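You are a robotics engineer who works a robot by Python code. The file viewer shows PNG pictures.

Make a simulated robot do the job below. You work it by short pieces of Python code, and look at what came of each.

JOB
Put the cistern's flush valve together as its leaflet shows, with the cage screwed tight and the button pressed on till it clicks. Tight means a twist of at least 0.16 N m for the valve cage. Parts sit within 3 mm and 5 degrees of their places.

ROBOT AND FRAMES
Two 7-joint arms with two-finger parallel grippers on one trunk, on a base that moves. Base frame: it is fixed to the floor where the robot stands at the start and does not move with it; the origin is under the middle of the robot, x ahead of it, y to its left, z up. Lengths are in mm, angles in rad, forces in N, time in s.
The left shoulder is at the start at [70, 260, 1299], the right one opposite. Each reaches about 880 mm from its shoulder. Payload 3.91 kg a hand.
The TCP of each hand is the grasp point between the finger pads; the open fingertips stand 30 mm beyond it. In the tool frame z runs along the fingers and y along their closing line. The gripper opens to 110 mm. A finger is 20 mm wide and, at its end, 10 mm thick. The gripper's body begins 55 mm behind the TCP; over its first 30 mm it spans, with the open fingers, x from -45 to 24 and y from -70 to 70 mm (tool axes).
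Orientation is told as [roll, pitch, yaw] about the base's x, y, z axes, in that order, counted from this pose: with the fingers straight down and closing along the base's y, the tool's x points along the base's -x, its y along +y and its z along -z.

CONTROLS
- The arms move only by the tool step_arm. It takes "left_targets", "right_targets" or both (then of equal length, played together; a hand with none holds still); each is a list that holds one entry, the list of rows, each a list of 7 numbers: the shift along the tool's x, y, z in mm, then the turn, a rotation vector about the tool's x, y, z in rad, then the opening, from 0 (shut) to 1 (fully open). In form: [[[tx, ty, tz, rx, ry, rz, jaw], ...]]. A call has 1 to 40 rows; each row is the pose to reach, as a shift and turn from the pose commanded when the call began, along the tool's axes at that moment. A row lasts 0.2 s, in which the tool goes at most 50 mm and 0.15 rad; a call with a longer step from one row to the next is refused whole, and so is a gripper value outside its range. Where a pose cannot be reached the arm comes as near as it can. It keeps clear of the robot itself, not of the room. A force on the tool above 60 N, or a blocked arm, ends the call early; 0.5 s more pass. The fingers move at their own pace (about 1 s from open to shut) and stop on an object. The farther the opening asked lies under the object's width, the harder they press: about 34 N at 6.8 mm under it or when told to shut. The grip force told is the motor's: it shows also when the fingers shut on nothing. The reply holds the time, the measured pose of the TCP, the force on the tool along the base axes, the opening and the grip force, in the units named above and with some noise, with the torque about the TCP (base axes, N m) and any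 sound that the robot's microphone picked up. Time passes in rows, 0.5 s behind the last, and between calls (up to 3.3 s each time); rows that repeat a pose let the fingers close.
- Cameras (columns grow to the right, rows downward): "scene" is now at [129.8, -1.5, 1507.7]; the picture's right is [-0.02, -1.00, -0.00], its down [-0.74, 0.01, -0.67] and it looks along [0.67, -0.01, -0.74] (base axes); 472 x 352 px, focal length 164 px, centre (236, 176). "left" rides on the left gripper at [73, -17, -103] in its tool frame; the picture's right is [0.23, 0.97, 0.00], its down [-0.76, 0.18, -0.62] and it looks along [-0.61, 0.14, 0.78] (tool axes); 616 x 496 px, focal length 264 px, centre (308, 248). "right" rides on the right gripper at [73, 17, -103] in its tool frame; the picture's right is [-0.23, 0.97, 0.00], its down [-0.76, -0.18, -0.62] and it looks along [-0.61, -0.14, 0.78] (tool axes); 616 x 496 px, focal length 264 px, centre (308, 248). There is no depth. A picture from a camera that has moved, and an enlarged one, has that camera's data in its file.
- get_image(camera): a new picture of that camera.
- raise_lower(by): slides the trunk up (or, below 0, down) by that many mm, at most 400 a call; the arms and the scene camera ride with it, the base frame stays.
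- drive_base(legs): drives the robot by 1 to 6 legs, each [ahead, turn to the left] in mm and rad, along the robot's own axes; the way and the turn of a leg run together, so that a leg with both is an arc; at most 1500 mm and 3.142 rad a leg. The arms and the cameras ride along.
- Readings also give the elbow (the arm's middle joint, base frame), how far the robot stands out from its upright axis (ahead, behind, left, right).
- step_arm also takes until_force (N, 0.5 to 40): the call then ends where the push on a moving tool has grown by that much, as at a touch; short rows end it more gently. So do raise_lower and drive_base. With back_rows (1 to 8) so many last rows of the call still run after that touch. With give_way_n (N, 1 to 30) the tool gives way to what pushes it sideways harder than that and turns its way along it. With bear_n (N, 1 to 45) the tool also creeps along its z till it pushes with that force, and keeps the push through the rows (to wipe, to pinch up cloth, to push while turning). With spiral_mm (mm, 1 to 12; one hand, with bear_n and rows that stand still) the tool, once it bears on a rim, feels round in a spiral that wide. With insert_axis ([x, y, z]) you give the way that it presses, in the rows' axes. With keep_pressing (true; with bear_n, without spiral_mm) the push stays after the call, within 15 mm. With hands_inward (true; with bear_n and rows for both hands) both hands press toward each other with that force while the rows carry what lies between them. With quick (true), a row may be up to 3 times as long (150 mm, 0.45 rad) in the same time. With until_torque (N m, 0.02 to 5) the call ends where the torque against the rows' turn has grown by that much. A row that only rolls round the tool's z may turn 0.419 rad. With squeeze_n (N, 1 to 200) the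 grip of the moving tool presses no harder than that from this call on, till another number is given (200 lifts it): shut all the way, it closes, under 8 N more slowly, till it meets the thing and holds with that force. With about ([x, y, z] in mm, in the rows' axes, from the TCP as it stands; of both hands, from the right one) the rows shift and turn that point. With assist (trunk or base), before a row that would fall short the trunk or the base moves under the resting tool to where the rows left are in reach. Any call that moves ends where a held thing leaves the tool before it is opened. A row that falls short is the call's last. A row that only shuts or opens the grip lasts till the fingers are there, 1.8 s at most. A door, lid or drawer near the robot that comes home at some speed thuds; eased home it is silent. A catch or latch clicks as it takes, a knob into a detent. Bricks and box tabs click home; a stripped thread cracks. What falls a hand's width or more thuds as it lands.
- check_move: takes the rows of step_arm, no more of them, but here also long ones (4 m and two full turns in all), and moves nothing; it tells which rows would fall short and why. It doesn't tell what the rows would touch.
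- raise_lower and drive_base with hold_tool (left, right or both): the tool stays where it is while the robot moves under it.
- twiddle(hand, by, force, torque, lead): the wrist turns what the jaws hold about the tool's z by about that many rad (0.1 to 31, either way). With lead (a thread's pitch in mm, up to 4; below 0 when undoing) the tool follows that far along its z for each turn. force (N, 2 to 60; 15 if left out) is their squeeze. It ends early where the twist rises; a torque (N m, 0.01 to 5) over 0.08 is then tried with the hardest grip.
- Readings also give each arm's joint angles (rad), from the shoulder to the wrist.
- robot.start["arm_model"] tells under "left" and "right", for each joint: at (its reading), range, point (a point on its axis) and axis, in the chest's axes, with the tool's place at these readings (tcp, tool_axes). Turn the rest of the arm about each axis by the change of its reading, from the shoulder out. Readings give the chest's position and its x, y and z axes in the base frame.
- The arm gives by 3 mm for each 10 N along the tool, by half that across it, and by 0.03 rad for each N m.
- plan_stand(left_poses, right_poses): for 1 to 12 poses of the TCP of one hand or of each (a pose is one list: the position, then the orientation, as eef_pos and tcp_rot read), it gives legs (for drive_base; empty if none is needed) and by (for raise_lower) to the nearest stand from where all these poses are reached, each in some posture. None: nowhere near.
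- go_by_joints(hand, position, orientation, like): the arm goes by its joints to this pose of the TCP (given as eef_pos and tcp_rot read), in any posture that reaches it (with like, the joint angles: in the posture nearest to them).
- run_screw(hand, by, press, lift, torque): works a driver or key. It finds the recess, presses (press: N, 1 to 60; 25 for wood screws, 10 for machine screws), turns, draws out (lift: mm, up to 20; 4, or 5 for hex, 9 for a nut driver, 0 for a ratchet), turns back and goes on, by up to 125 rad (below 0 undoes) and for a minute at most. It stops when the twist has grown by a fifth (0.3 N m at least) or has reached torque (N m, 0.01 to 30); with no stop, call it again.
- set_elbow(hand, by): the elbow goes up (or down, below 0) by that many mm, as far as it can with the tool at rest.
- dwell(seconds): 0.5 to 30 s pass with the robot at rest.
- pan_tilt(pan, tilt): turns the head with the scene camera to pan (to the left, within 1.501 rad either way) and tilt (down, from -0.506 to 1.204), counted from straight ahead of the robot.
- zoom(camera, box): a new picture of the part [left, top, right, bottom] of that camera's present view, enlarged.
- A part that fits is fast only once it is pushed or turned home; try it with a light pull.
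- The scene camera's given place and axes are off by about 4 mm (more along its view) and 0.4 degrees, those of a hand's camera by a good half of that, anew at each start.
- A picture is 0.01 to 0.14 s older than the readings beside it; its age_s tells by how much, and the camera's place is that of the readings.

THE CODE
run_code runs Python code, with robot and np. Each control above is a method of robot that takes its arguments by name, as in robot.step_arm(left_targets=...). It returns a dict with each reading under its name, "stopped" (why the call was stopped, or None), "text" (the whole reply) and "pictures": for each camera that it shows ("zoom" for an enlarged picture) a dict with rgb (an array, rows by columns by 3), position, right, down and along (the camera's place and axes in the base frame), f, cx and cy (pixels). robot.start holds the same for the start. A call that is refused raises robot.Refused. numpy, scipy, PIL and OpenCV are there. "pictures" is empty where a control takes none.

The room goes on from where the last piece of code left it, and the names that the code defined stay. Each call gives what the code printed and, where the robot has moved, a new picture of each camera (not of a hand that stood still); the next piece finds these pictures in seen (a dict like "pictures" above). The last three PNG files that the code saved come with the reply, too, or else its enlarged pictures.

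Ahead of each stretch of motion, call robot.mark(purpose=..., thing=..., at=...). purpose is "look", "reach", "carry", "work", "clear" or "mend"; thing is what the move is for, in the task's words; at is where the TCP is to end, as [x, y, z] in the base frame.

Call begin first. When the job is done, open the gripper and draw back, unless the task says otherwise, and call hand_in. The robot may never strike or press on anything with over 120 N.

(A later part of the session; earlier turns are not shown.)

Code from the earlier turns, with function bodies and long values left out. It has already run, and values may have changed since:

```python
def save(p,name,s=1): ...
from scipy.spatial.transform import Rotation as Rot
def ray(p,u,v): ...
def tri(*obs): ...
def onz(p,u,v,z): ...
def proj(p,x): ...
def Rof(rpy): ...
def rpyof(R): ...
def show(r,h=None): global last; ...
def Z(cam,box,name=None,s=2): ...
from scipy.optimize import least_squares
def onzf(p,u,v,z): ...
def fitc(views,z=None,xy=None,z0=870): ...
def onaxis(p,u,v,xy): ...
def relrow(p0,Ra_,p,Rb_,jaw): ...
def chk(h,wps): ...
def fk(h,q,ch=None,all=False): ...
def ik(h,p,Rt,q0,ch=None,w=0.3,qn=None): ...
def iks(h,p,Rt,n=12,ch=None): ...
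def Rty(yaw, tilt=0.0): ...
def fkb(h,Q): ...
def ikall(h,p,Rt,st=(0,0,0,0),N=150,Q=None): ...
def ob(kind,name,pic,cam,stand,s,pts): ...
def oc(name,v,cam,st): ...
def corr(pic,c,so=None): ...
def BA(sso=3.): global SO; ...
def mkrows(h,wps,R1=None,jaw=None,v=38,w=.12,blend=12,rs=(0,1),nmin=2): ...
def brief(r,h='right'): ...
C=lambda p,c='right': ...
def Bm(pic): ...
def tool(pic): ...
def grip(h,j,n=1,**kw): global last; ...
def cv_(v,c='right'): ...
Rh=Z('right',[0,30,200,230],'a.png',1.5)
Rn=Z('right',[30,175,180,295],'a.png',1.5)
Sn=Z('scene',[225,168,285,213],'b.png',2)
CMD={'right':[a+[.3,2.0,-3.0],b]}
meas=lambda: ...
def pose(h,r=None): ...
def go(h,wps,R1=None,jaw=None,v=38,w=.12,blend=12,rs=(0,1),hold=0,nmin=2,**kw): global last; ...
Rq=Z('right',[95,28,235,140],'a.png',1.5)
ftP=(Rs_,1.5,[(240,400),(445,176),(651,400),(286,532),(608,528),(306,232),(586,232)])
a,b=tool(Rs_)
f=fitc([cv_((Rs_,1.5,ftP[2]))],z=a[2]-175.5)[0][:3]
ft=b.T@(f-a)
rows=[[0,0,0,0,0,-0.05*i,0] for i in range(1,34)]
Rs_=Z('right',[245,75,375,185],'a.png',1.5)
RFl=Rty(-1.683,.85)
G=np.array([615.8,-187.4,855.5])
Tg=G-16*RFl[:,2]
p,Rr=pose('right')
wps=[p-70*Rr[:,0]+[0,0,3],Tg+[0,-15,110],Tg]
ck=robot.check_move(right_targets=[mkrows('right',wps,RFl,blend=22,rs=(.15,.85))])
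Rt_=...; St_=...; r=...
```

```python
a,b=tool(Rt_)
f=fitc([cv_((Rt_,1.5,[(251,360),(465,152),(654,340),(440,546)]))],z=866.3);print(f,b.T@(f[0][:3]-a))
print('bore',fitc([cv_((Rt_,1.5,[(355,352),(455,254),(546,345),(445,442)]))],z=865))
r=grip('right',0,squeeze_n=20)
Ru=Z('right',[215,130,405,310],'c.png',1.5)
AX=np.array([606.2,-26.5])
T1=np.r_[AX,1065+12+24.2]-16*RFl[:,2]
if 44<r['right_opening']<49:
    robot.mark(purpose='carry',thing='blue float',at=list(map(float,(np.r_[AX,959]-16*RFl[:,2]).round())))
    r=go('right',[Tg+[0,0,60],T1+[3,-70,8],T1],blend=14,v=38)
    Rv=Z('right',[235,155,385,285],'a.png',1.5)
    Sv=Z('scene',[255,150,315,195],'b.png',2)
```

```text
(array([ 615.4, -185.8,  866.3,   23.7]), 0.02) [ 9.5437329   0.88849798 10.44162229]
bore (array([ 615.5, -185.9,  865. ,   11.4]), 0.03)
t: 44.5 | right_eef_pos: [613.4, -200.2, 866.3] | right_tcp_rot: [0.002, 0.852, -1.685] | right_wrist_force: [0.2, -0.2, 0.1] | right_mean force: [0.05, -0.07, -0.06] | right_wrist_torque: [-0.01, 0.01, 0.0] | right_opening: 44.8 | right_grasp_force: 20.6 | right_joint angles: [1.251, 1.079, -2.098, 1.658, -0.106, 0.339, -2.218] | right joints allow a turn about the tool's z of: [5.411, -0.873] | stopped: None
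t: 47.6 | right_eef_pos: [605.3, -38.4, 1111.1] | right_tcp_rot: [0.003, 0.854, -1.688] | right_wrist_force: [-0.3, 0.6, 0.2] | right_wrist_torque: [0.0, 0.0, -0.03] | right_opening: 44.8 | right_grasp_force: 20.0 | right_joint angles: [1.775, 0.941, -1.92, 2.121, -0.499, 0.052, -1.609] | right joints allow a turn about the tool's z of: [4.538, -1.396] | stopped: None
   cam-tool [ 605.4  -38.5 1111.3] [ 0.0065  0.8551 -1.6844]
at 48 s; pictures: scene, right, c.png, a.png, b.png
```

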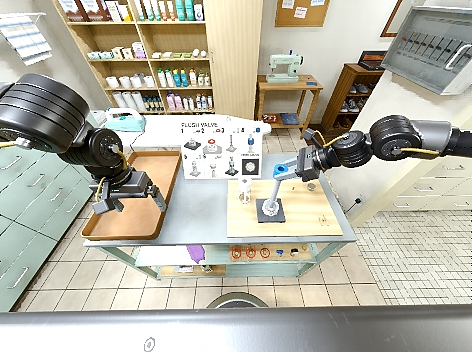

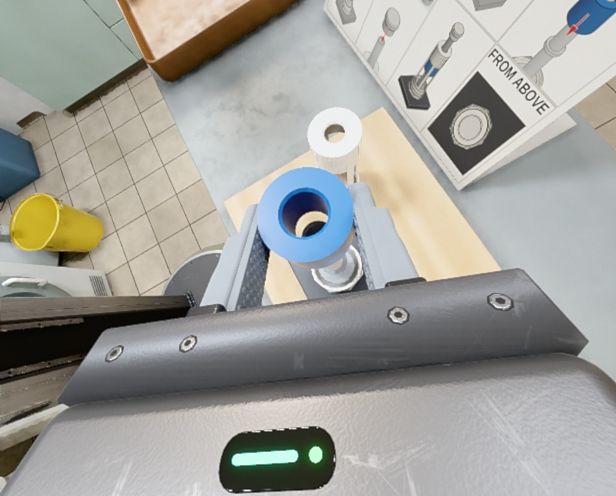

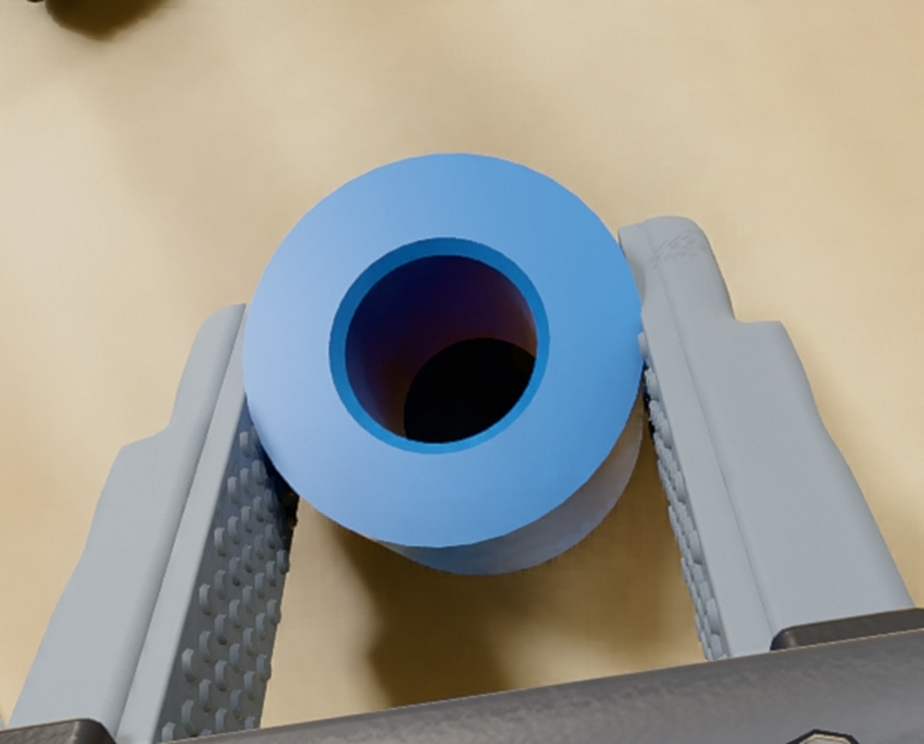

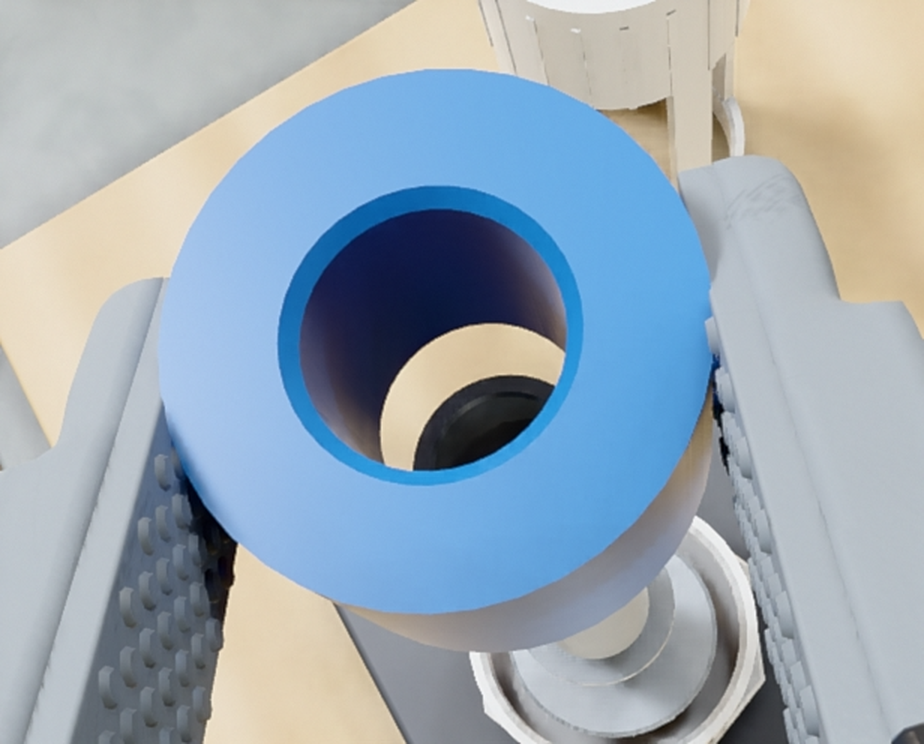

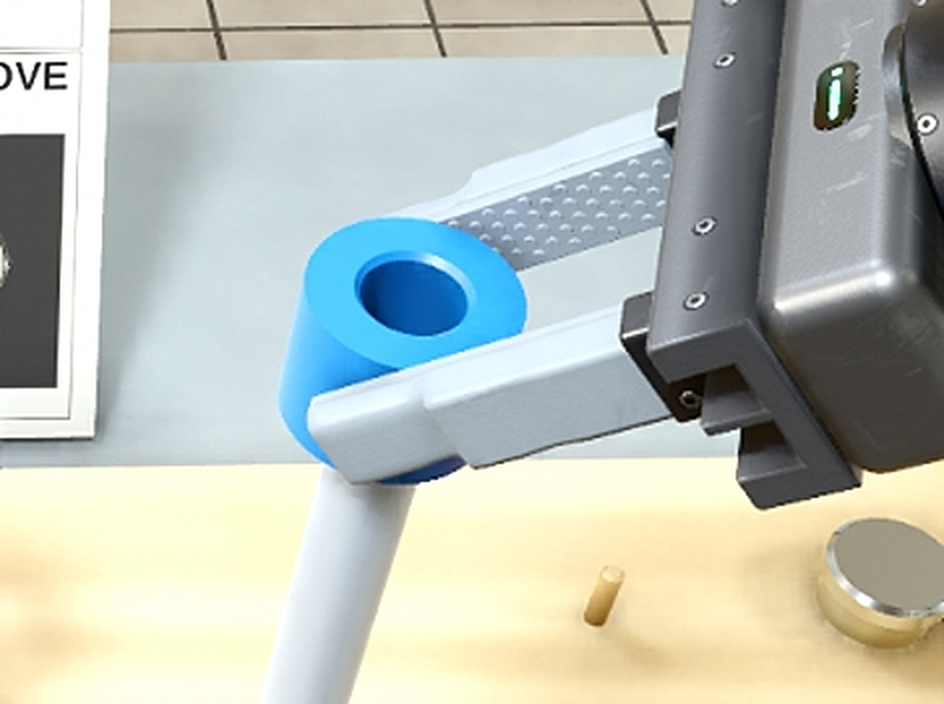

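```python
def fitr(v,z,rad,c0):
    p,s,pts=v;Pw=np.array([onzf(p,u/s,w/s,z)[:2] for u,w in pts])
    o=least_squares(lambda c:np.linalg.norm(Pw-c,axis=1)-rad,np.array(c0,float));return o.x.round(2),np.abs(o.fun).max().round(2)
a,b=tool(Rv);zt=a[2]
tt=cv_((Rv,1.5,[(413,468),(425,428),(455,394),(510,376),(555,385)]))
print('tube top',fitr(tt,1065,10.9,AX),fitr(tt,1065,11.1,AX))
bb=cv_((Rv,1.5,[(380,435),(395,377),(435,338),(490,323),(545,337),(565,353)]))
print('bore bottom',fitr(bb,zt-33.7,11.4,AX))
print('float top',fitc([cv_((Rv,1.5,[(158,355),(450,68),(712,325),(415,613)]))],z=zt))
print('bore top',fitc([cv_((Rv,1.5,[(300,345),(440,209),(567,335),(427,471)]))],z=zt-1.3))
print('flange',fitr(cv_((Rv,1.5,[(511,655),(545,712),(612,737),(680,708),(718,630),(675,556)])),875.5,24.7,AX))
print('scene tube top',fitc([cv_((St_,2,[(244,168),(271,151),(303,176),(277,195)]),'scene')],z=1065))
print('scene float top',fitc([cv_((Sv,2,[(304,282),(395,217),(527,305),(410,368),(335,335)]),'scene')],z=zt))
```

```text
tube top (array([607.16, -26.14]), np.float64(0.1)) (array([607.22, -26.38]), np.float64(0.03))
bore bottom (array([606.94, -24.12]), np.float64(0.04))
float top (array([ 606.8,  -24.1, 1111.3,   23.7]), 0.05)
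bore top (array([ 606.9,  -24.3, 1110. ,   11.5]), 0.01)
flange (array([607.13, -24.68]), np.float64(1.2))
scene tube top (array([ 605.3,  -25.7, 1065. ,   11.1]), 0.04)
scene float top (array([ 608.5,  -24.9, 1111.3,   23.4]), 0.24)
at 48 s; pictures: none, as the robot has not moved
```

```python
p,Rr=pose('right');q=p[:2]+[.2,-2.1]
r=go('right',[np.r_[q,p[2]-5],np.r_[q+[0,.5],964]],v=9,blend=1.5,until_force=4)
Rw=Z('right',[150,60,450,300],'a.png',1.5)
Sw=Z('scene',[245,165,320,222],'b.png',2)
```

```text
t: 54.5 | right_eef_pos: [605.0, -37.9, 967.9] | right_tcp_rot: [0.001, 0.855, -1.686] | right_wrist_force: [-0.2, -0.5, 0.9] | right_wrist_torque: [0.02, -0.01, 0.02] | right_opening: 44.8 | right_grasp_force: 20.4 | right_joint angles: [1.464, 0.876, -2.028, 1.955, -0.253, -0.028, -1.894] | right joints allow a turn about the tool's z of: [4.887, -1.222] | stopped in row 23 (right hand): the force on the tool changed by as much as was asked; the commanded pose now lies on the row's line, as far along as the tool got | stopped: stopped in row 23 (right hand): the force on the tool changed by as much as was asked; the commanded pose now lies on the row's line, as far along as the tool got
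   cam-tool [605.  -40.4 968.7] [ 0.0054  0.856  -1.6839]
at 54 s; pictures: scene, right, a.png, b.png
```

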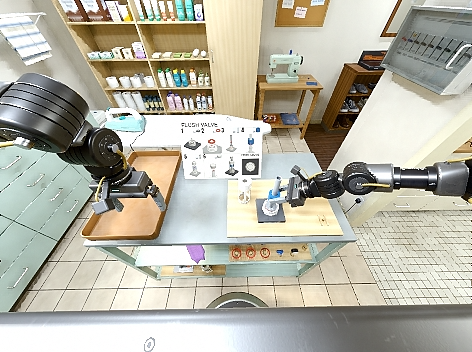

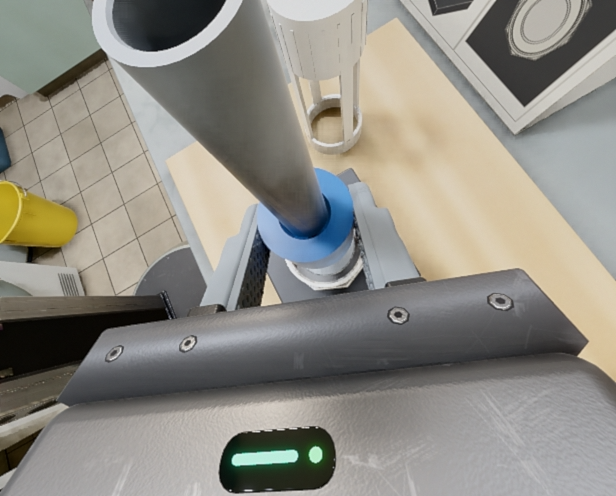

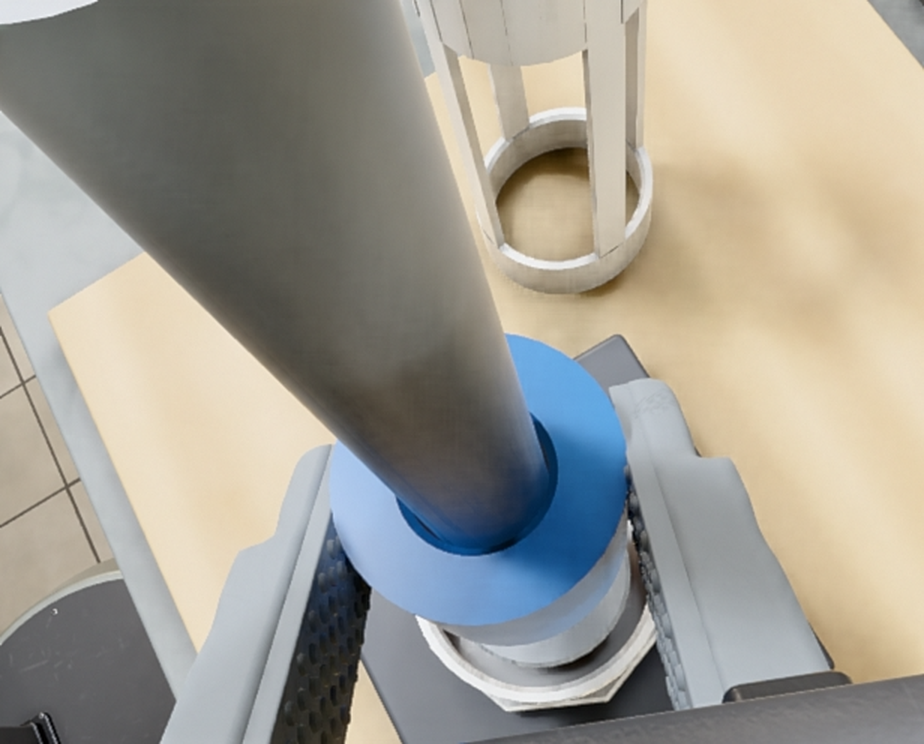

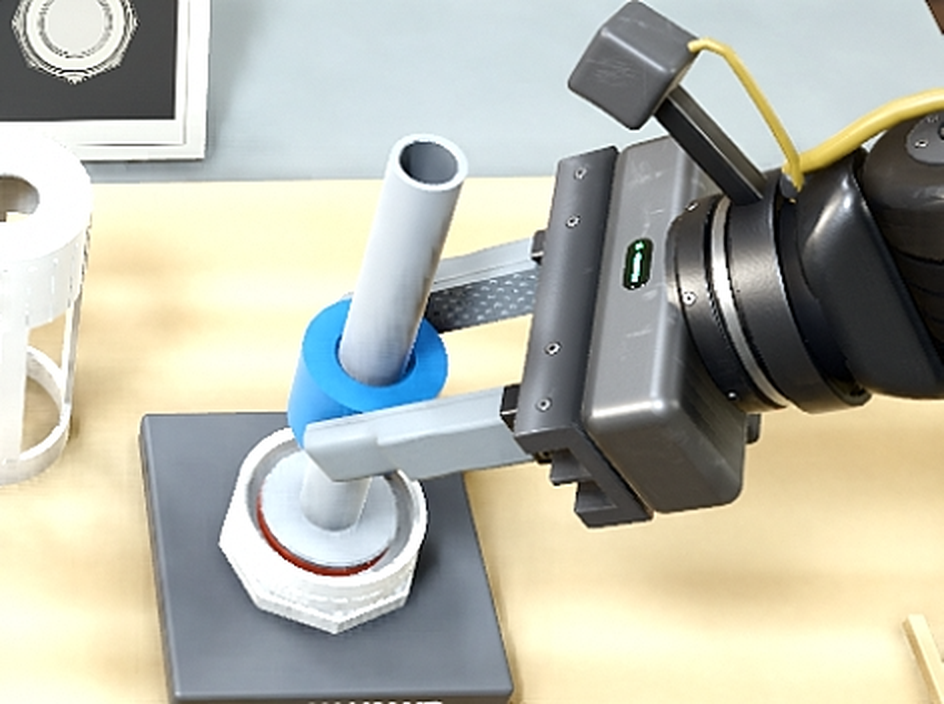

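```python
ctQ=cv_((Rq,1.5,[(56,280),(220,98),(589,490),(420,674),(400,165),(530,320),(200,552),(100,430)]))
ctN=cv_((Rn,1.5,[(79,500),(175,434),(481,630),(385,695),(330,478),(230,652)]))
print('top',fitc([ctQ,ctN],z0=970),fitc([ctQ],z=969),fitc([ctN],z=969))
print('hole',fitc([cv_((Rq,1.5,[(243,360),(300,292),(442,445),(380,514)]))],z=966))
cb=[cv_((Rh,1.5,[(480,53),(560,77),(640,155),(680,265),(660,335)])),cv_((Rn,1.5,[(655,44),(740,66),(810,130),(834,195)])),cv_((Rw,1.5,[(500,272),(565,293),(625,268),(648,232)]))]
print('foot',fitc(cb,z=831.3),[fitr(c,831.3,29,[645,97]) for c in cb])
print('scene hole',fitc([cv_((Sn,2,[(272,207),(313,180),(354,207),(314,237)]),'scene')],z=967))
RC=Rty(-0.65)
p,Rr=pose('right')
CG=np.array([645.,96.])
wps=[p+[-8,-75,25],[598,-110,1140],np.r_[CG,1140],np.r_[CG,1015]]
rows=mkrows('right',wps,RC,blend=20,rs=(.12,.85),v=42)
print(len(rows),robot.check_move(right_targets=[rows])['text'])
def clear_tube(rows,op=80):
    g=lambda xs,ys,zs:np.array([[x,y,z] for x in xs for y in ys for z in zs],float)
    pts=np.vstack([g([-10,10],[-op/2-14,-op/2,op/2,op/2+14],np.linspace(-55,30,9)),g(np.linspace(-45,24,6),np.linspace(-70,70,9),[-55,-85]),g([60,100],[0,35],[-90,-130])])
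    out=[]
    for w in rows:
        X=p+(Rr@(np.array(w[:3])+Rot.from_rotvec(w[3:6]).apply(pts)).T).T
        out.append(int(np.hypot(np.maximum(np.linalg.norm(X[:,:2]-AX,axis=1)-11,0),np.maximum(X[:,2]-1065,0)).min()))
    return out
print(clear_tube(rows))
```

```text
top (array([648.3,  99.7, 972.9,  28.4]), 0.88) (array([647.6, 101.6, 969. ,  28.7]), 0.84) (array([644.8, 104.5, 969. ,  29.1]), 0.91)
hole (array([647.4, 101.8, 966. ,  11.4]), 0.17)
foot (array([647.6, 101.9, 831.3,  29.2]), 0.81) [(array([646.82, 101.59]), np.float64(0.24)), (array([648.7 , 100.85]), np.float64(0.33)), (array([647.74, 102.56]), np.float64(0.48))]
scene hole (array([648.1, 102.5, 967. ,  10.8]), 0.52)
21 every row is in reach
[28, 28, 35, 48, 56, 55, 51, 53, 63, 60, 46, 39, 42, 57, 69, 65, 63, 62, 49, 42, 40]
at 54 s; pictures: scene
```

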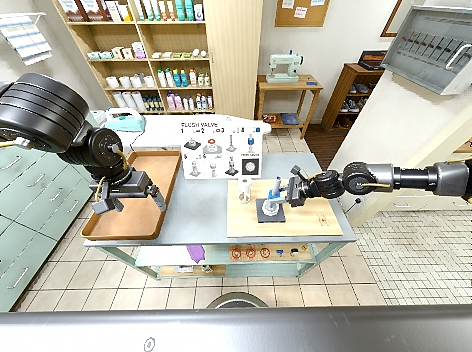

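```python
CG=np.array([647.5,101.8])
robot.mark(purpose='clear',thing='blue float',at=[597,-115,994])
r=grip('right',62/110)
robot.mark(purpose='reach',thing='valve cage',at=[648,102,978])
wps=[p+[-8,-75,25],[598,-110,1135],np.r_[CG,1135],np.r_[CG,1015]]
r=go('right',wps,RC,jaw=80/110,blend=20,rs=(.12,.85),v=42)
Rx=Z('right',[215,100,405,270],'a.png',1.5)
Sx=Z('scene',[220,150,310,222],'b.png',2)
```

```text
t: 55.0 | right_eef_pos: [605.2, -38.2, 967.5] | right_tcp_rot: [0.001, 0.855, -1.686] | right_wrist_force: [0.0, -0.9, 0.1] | right_mean force: [0.15, 0.17, 0.09] | right_wrist_torque: [-0.02, 0.0, 0.0] | right_opening: 61.9 | right_grasp_force: 0.1 | right_joint angles: [1.463, 0.876, -2.028, 1.955, -0.253, -0.028, -1.894] | right joints allow a turn about the tool's z of: [4.887, -1.222] | stopped: None
t: 59.7 | right_eef_pos: [646.2, 103.2, 1013.3] | right_tcp_rot: [-0.005, 0.005, -0.651] | right_wrist_force: [0.6, 0.4, 0.1] | right_wrist_torque: [-0.03, 0.0, 0.02] | right_opening: 79.8 | right_grasp_force: 0.0 | right_joint angles: [1.845, -0.072, -2.238, 1.309, -0.963, 0.44, -2.409] | right joints allow a turn about the tool's z of: [5.585, -0.698] | stopped: None
   cam-tool [ 646.1  102.8 1012.1] [-0.0061  0.0062 -0.6507]
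at 60 s; pictures: scene, right, a.png, b.png
```

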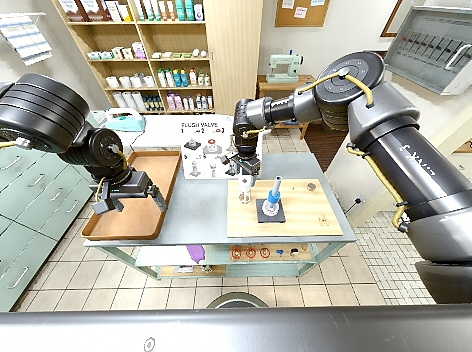

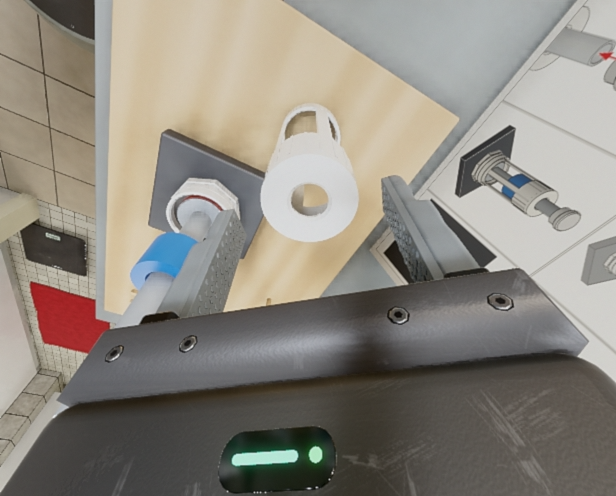

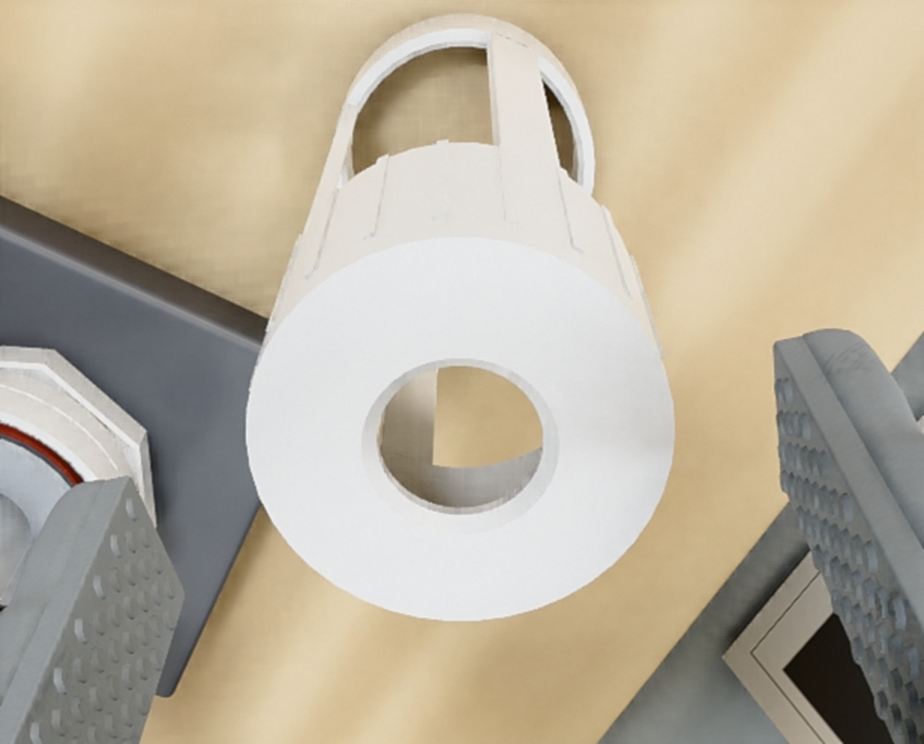

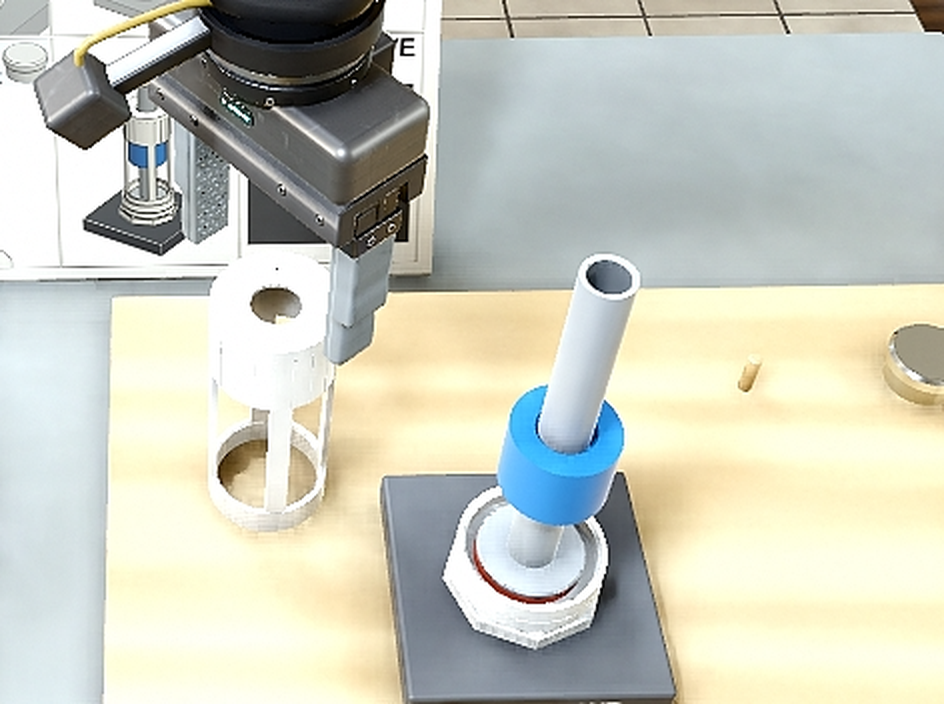

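```python
ctX=cv_((Rx,1.5,[(246,430),(462,237),(675,425),(462,621),(305,295),(617,293),(310,565),(612,565)]))
for z in (967,969,971): print(fitc([ctX],z=z))
print(fitc([ctX,cv_((Rq,1.5,[(56,280),(220,98),(589,490),(420,674)])),cv_((Rn,1.5,[(79,500),(175,434),(481,630),(385,695)]))],z0=970))
print('foot',fitr(cv_((Rx,1.5,[(462,13),(400,33),(525,30),(365,64),(562,68)])),831.3,29,CG))
print('ring top',fitr(cv_((Rx,1.5,[(462,28),(400,47),(346,103),(595,162),(575,95)])),845.3,29,CG))
print('tube top',fitc([cv_((Sx,2,[(578,273),(607,253),(641,280),(612,301)]),'scene')],z=1065))
print(CMD['right'][0],tool(Rx)[0])
```

```text
(array([648.7, 100. , 967. ,  29.9]), 0.12)
(array([648. , 100.9, 969. ,  29.5]), 0.12)
(array([647.3, 101.7, 971. ,  29.1]), 0.12)
(array([647.2, 101.6, 971.1,  29.2]), 0.38)
foot (array([646.71, 101.79]), np.float64(0.35))
ring top (array([647.08, 101.65]), np.float64(0.18))
tube top (array([ 605.6,  -26. , 1065. ,   11.5]), 0.18)
[ 647.5  101.8 1015. ] [ 646.09105873  102.84114223 1012.05310267]
at 60 s; pictures: none, as the robot has not moved
```

```python
a,b=tool(Rx);p,Rr=pose('right')
RC2=Rty(-0.65)@b.T@Rr
off=p-a
r=go('right',[np.array([647.1,101.7,979])+off],RC2,v=14)
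a,b=meas()
if r['stopped'] is None and np.abs(a[:2]-[647.1,101.7]).max()<1.5:
    r=grip('right',0,squeeze_n=25)
    Ry=Z('right',[205,110,415,330],'c.png',1.5);print(tool(Ry)[0])
    if 54<r['right_opening']<62:
        robot.mark(purpose='carry',thing='valve cage',at=[606,-26,1026])
        r=go('right',[[648,101,1170],[627,38,1236],[606.5,-26.5,1226]],blend=16,v=38)
        Rz=Z('right',[205,70,415,330],'a.png',1.5)
        Sz=Z('scene',[250,140,320,200],'b.png',2)
```

```text
t: 60.9 | right_eef_pos: [647.5, 102.0, 981.1] | right_tcp_rot: [0.001, 0.0, -0.651] | right_wrist_force: [0.2, 0.1, 0.3] | right_wrist_torque: [0.0, 0.01, 0.0] | right_opening: 79.8 | right_grasp_force: 0.1 | right_joint angles: [1.784, -0.08, -2.264, 1.283, -0.932, 0.393, -2.414] | right joints allow a turn about the tool's z of: [5.585, -0.698] | stopped: None
   cam-tool [647.4 102.6 979.7] [-4.000e-04  7.000e-04 -6.496e-01]
t: 62.0 | right_eef_pos: [648.0, 102.1, 980.7] | right_tcp_rot: [0.0, 0.0, -0.651] | right_wrist_force: [0.2, -0.4, 0.3] | right_mean force: [-0.01, -0.5, 0.1] | right_wrist_torque: [0.03, 0.03, -0.04] | right_opening: 56.8 | right_grasp_force: 15.4 | right_joint angles: [1.782, -0.08, -2.265, 1.279, -0.932, 0.396, -2.417] | right joints allow a turn about the tool's z of: [5.585, -0.698] | stopped: None
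[647.82925087 102.72379478 979.2350983 ]
t: 65.1 | right_eef_pos: [606.9, -24.7, 1224.8] | right_tcp_rot: [-0.003, -0.007, -0.649] | right_wrist_force: [0.5, 0.3, -0.4] | right_wrist_torque: [-0.04, 0.05, -0.01] | right_opening: 56.7 | right_grasp_force: 20.1 | right_joint angles: [2.325, 0.283, -2.126, 1.773, -1.127, 0.641, -2.403] | right joints allow a turn about the tool's z of: [5.411, -0.698] | stopped: None
   cam-tool [ 607.   -26.3 1224.8] [-0.0043 -0.0058 -0.6488]
at 65 s; pictures: scene, right, c.png, a.png, b.png
```

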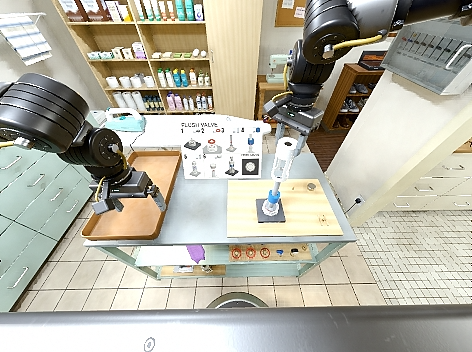

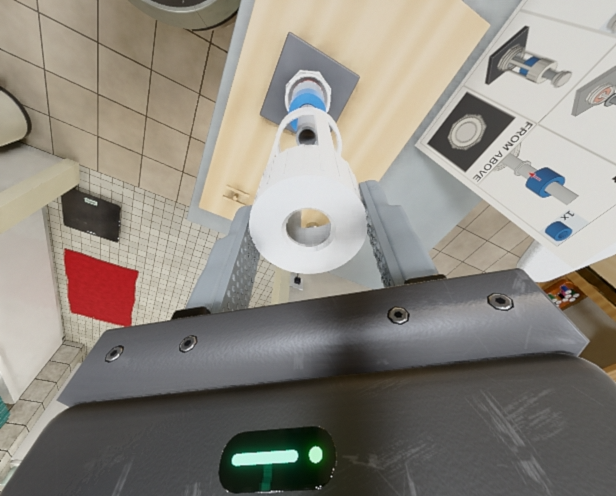

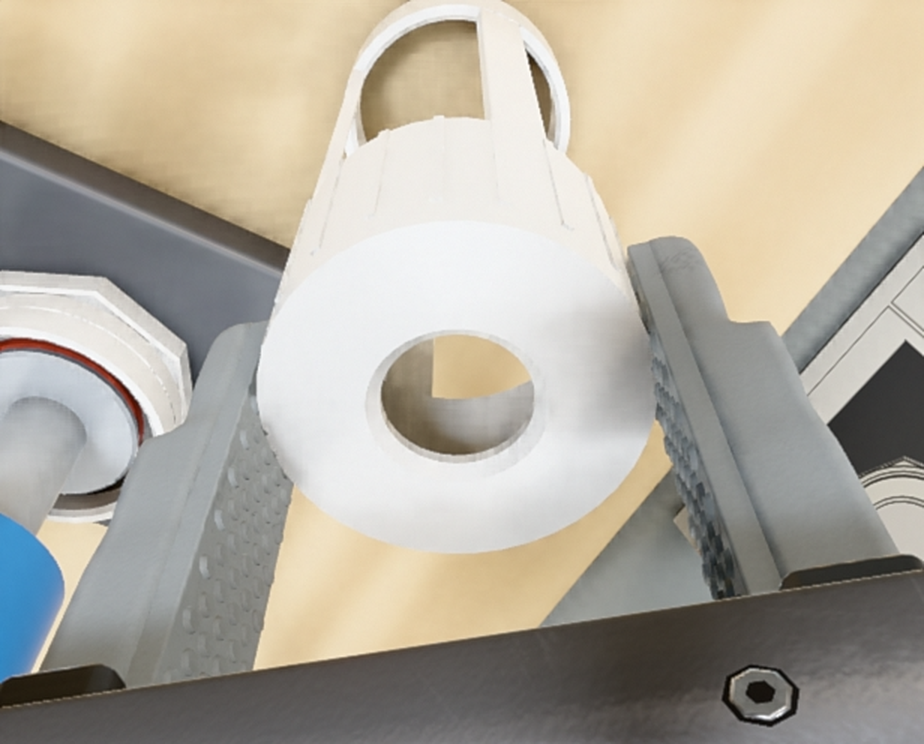

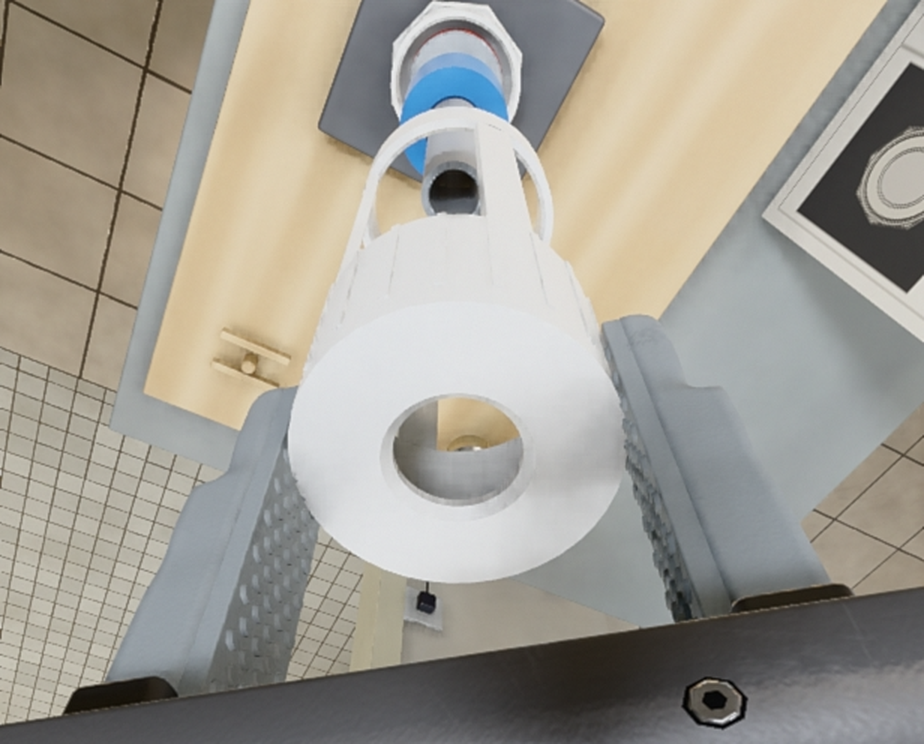

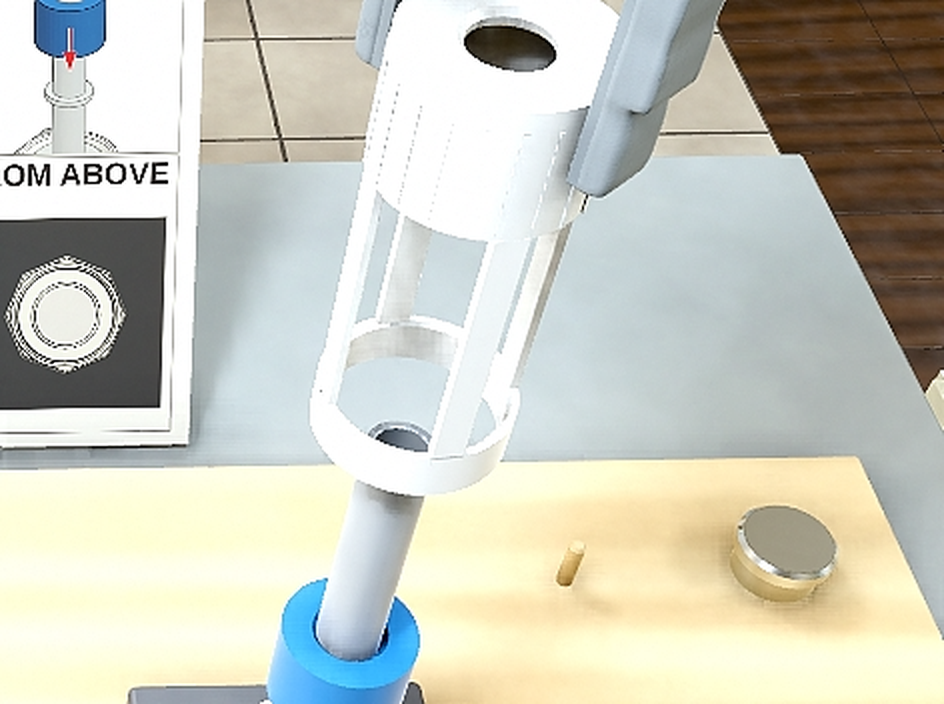

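```python
a,b=tool(Rz);p,Rr=pose('right')
f=fitc([cv_((Rz,1.5,[(288,440),(455,302),(625,438),(458,583)]))],z=a[2]-8)[0];print('cage top',f,b.T@(f[:3]-a))
f=fitr(cv_((Rz,1.5,[(460,118),(366,185),(553,215),(535,160),(400,142)])),a[2]-134,29,AX);print('ring top',f)
print('tube',fitc([cv_((Rz,1.5,[(421,192),(452,159),(430,170),(478,172),(430,214)]))],z=1065))
Rhalf=Rot.from_rotvec(.6*Rot.from_matrix(Rty(-.65)@b.T).as_rotvec()).as_matrix()@Rr
r=go('right',[[606.0,-26.5,1127]],Rhalf,v=24)
Ra2=Z('right',[255,85,365,175],'a.png',1.5)
Sa2=Z('scene',[245,160,315,215],'b.png',2)
Ra3=Z('right',[240,165,380,280],'c.png',1.5)
```

```text
cage top [ 606.5  -26.2 1216.8   28.9] [ 0.49063056 -0.21189031  8.00018998]
ring top (array([606.94, -27.55]), np.float64(0.61))
tube (array([ 604.5,  -27.1, 1065. ,   10.3]), 0.1)
t: 66.7 | right_eef_pos: [607.2, -25.2, 1127.6] | right_tcp_rot: [0.001, 0.0, -0.651] | right_wrist_force: [0.2, -0.5, -1.1] | right_wrist_torque: [-0.03, 0.0, 0.01] | right_opening: 56.7 | right_grasp_force: 20.0 | right_joint angles: [2.136, 0.3, -2.149, 1.852, -1.047, 0.412, -2.328] | right joints allow a turn about the tool's z of: [5.411, -0.698] | stopped: None
   cam-tool [ 605.7  -25.5 1126.1] [ 0.0024  0.0009 -0.65  ]
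at 67 s; pictures: scene, right, a.png, b.png, c.png
```

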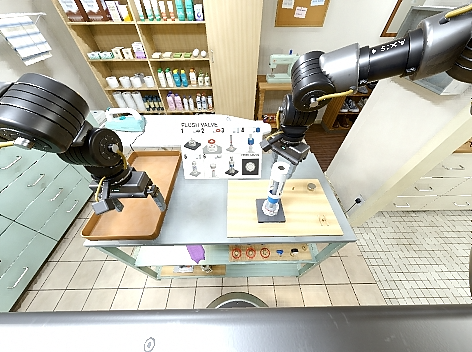

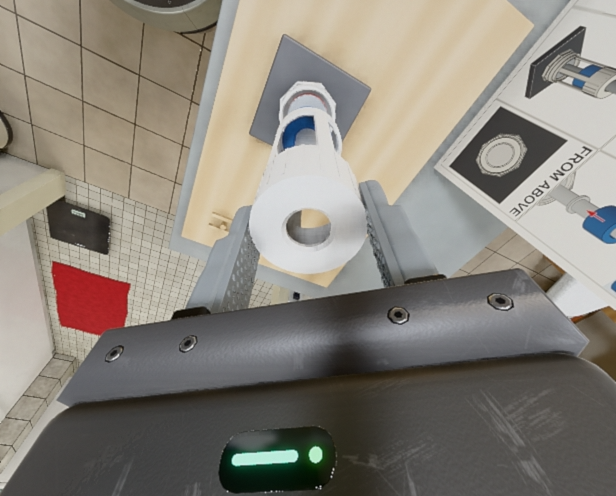

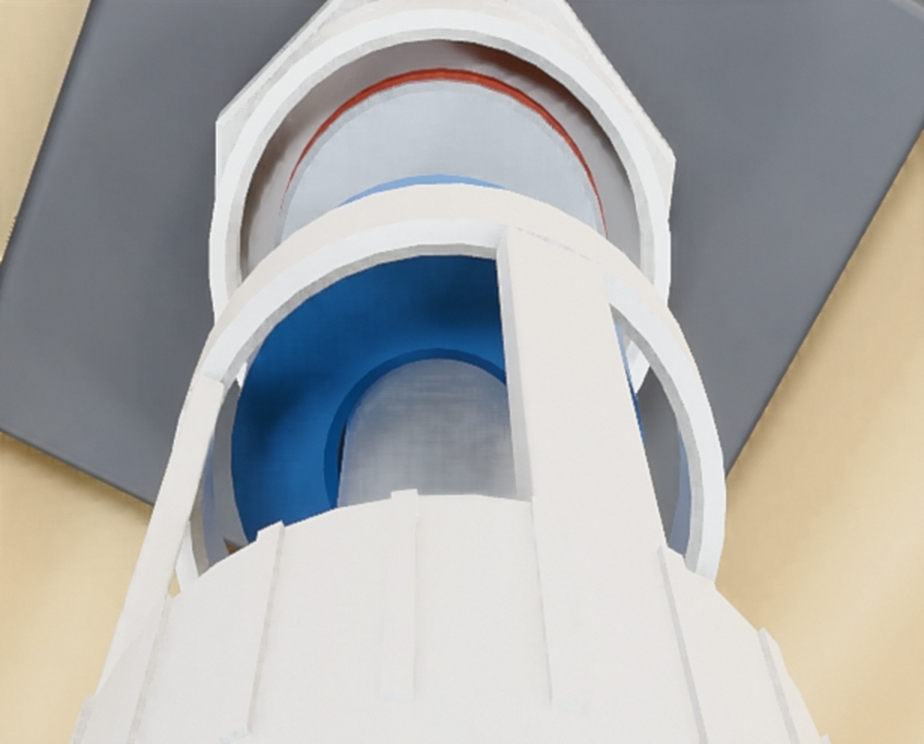

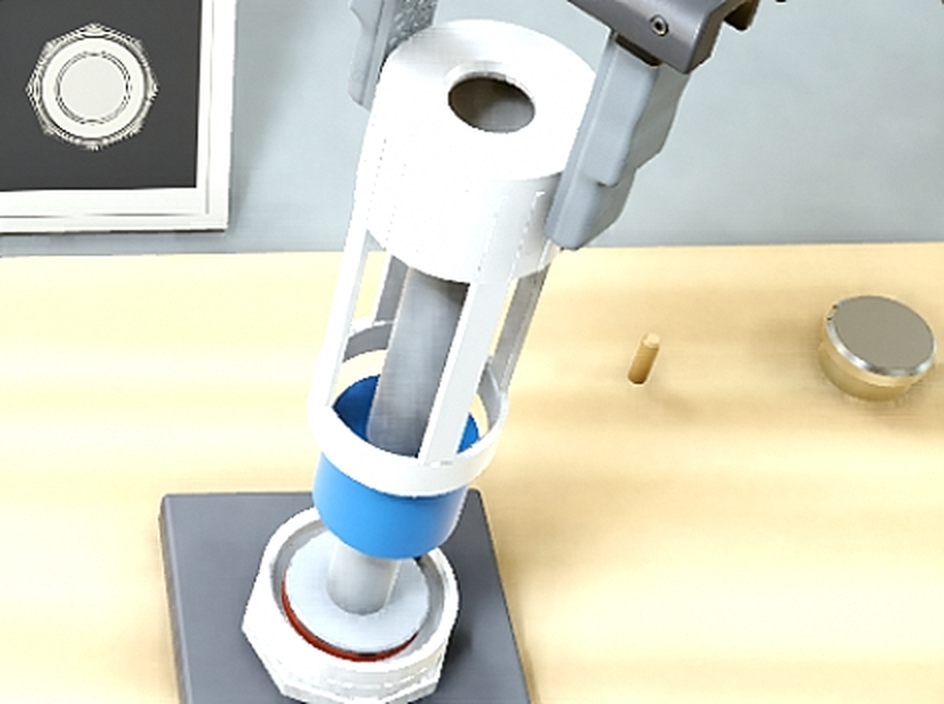

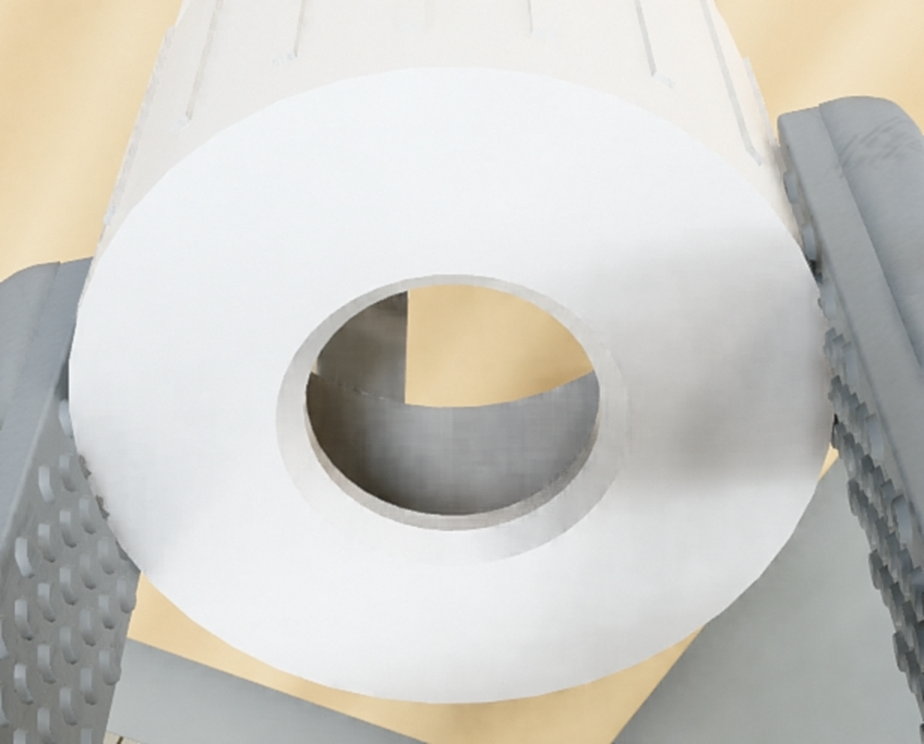

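```python
a,b=tool(Ra2)
print('rim',fitc([cv_((Ra2,1.5,[(209,260),(440,8),(671,255),(280,76),(600,76),(214,315),(668,305)]))],z=879.9))
print('ring top',fitc([cv_((Ra2,1.5,[(450,218),(725,500),(714,578),(690,375),(610,275),(300,265),(225,335),(198,374)]))],z=a[2]-134))
print('ring bot',fitr(cv_((Ra2,1.5,[(445,183),(350,203),(280,245),(550,204),(605,240)])),a[2]-147,29,AX))
print('float',fitr(cv_((Ra2,1.5,[(231,450),(238,400),(245,535),(644,440),(628,380)])),969,23.6,AX),'chamfer',fitc([cv_((Ra2,1.5,[(324,460),(333,508),(360,380),(438,348),(503,369)]))],z=969))
print('float bot',fitr(cv_((Ra2,1.5,[(435,175),(385,183),(342,203),(500,187)])),934,23.6,AX))
print('cage top',fitc([cv_((Ra3,1.5,[(68,385),(450,67),(836,385),(450,703)]))],z=a[2]-8))
```

```text
rim (array([604.7, -26.5, 879.9,  33.6]), 0.08)
ring top (array([605.3, -25.7, 992.1,  29. ]), 0.16)
ring bot (array([604.73, -24.97]), np.float64(0.15))
float (array([605.6 , -27.53]), np.float64(0.27)) chamfer (array([-158075. ,   31877.3,     969. ,  161847.8]), 3.47)
float bot (array([605.06, -27.2 ]), np.float64(0.03))
cage top (array([ 605.2,  -25.1, 1118.1,   28.9]), 0.04)
at 67 s; pictures: none, as the robot has not moved
```

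```python
p,Rr=pose('right');q=p[:2]+[-.1,-1.4]
r=go('right',[np.r_[q,p[2]-5],np.r_[q,1019]],v=7,blend=1.5,until_force=4)
Ra2=Z('right',[255,85,365,175],'a.png',1.5)
Sa2=Z('scene',[240,168,310,223],'b.png',2)
Ra3=Z('right',[240,165,380,280],'c.png',1.5)
```

```text
t: 72.0 | right_eef_pos: [607.2, -26.7, 1026.7] | right_tcp_rot: [0.003, -0.001, -0.651] | right_wrist_force: [1.9, 0.8, -1.2] | right_wrist_torque: [0.03, -0.01, -0.06] | right_opening: 56.7 | right_grasp_force: 20.5 | right_joint angles: [1.944, 0.279, -2.22, 1.838, -0.962, 0.209, -2.325] | right joints allow a turn about the tool's z of: [5.411, -0.698] | stopped in row 21 (right hand): the force on the tool changed by as much as was asked; the commanded pose now lies on the row's line, as far along as the tool got | stopped: stopped in row 21 (right hand): the force on the tool changed by as much as was asked; the commanded pose now lies on the row's line, as far along as the tool got
   cam-tool [ 605.1  -26.8 1025.7] [ 3.100e-03  6.000e-04 -6.516e-01]
at 72 s; pictures: scene, right, a.png, b.png, c.png
```

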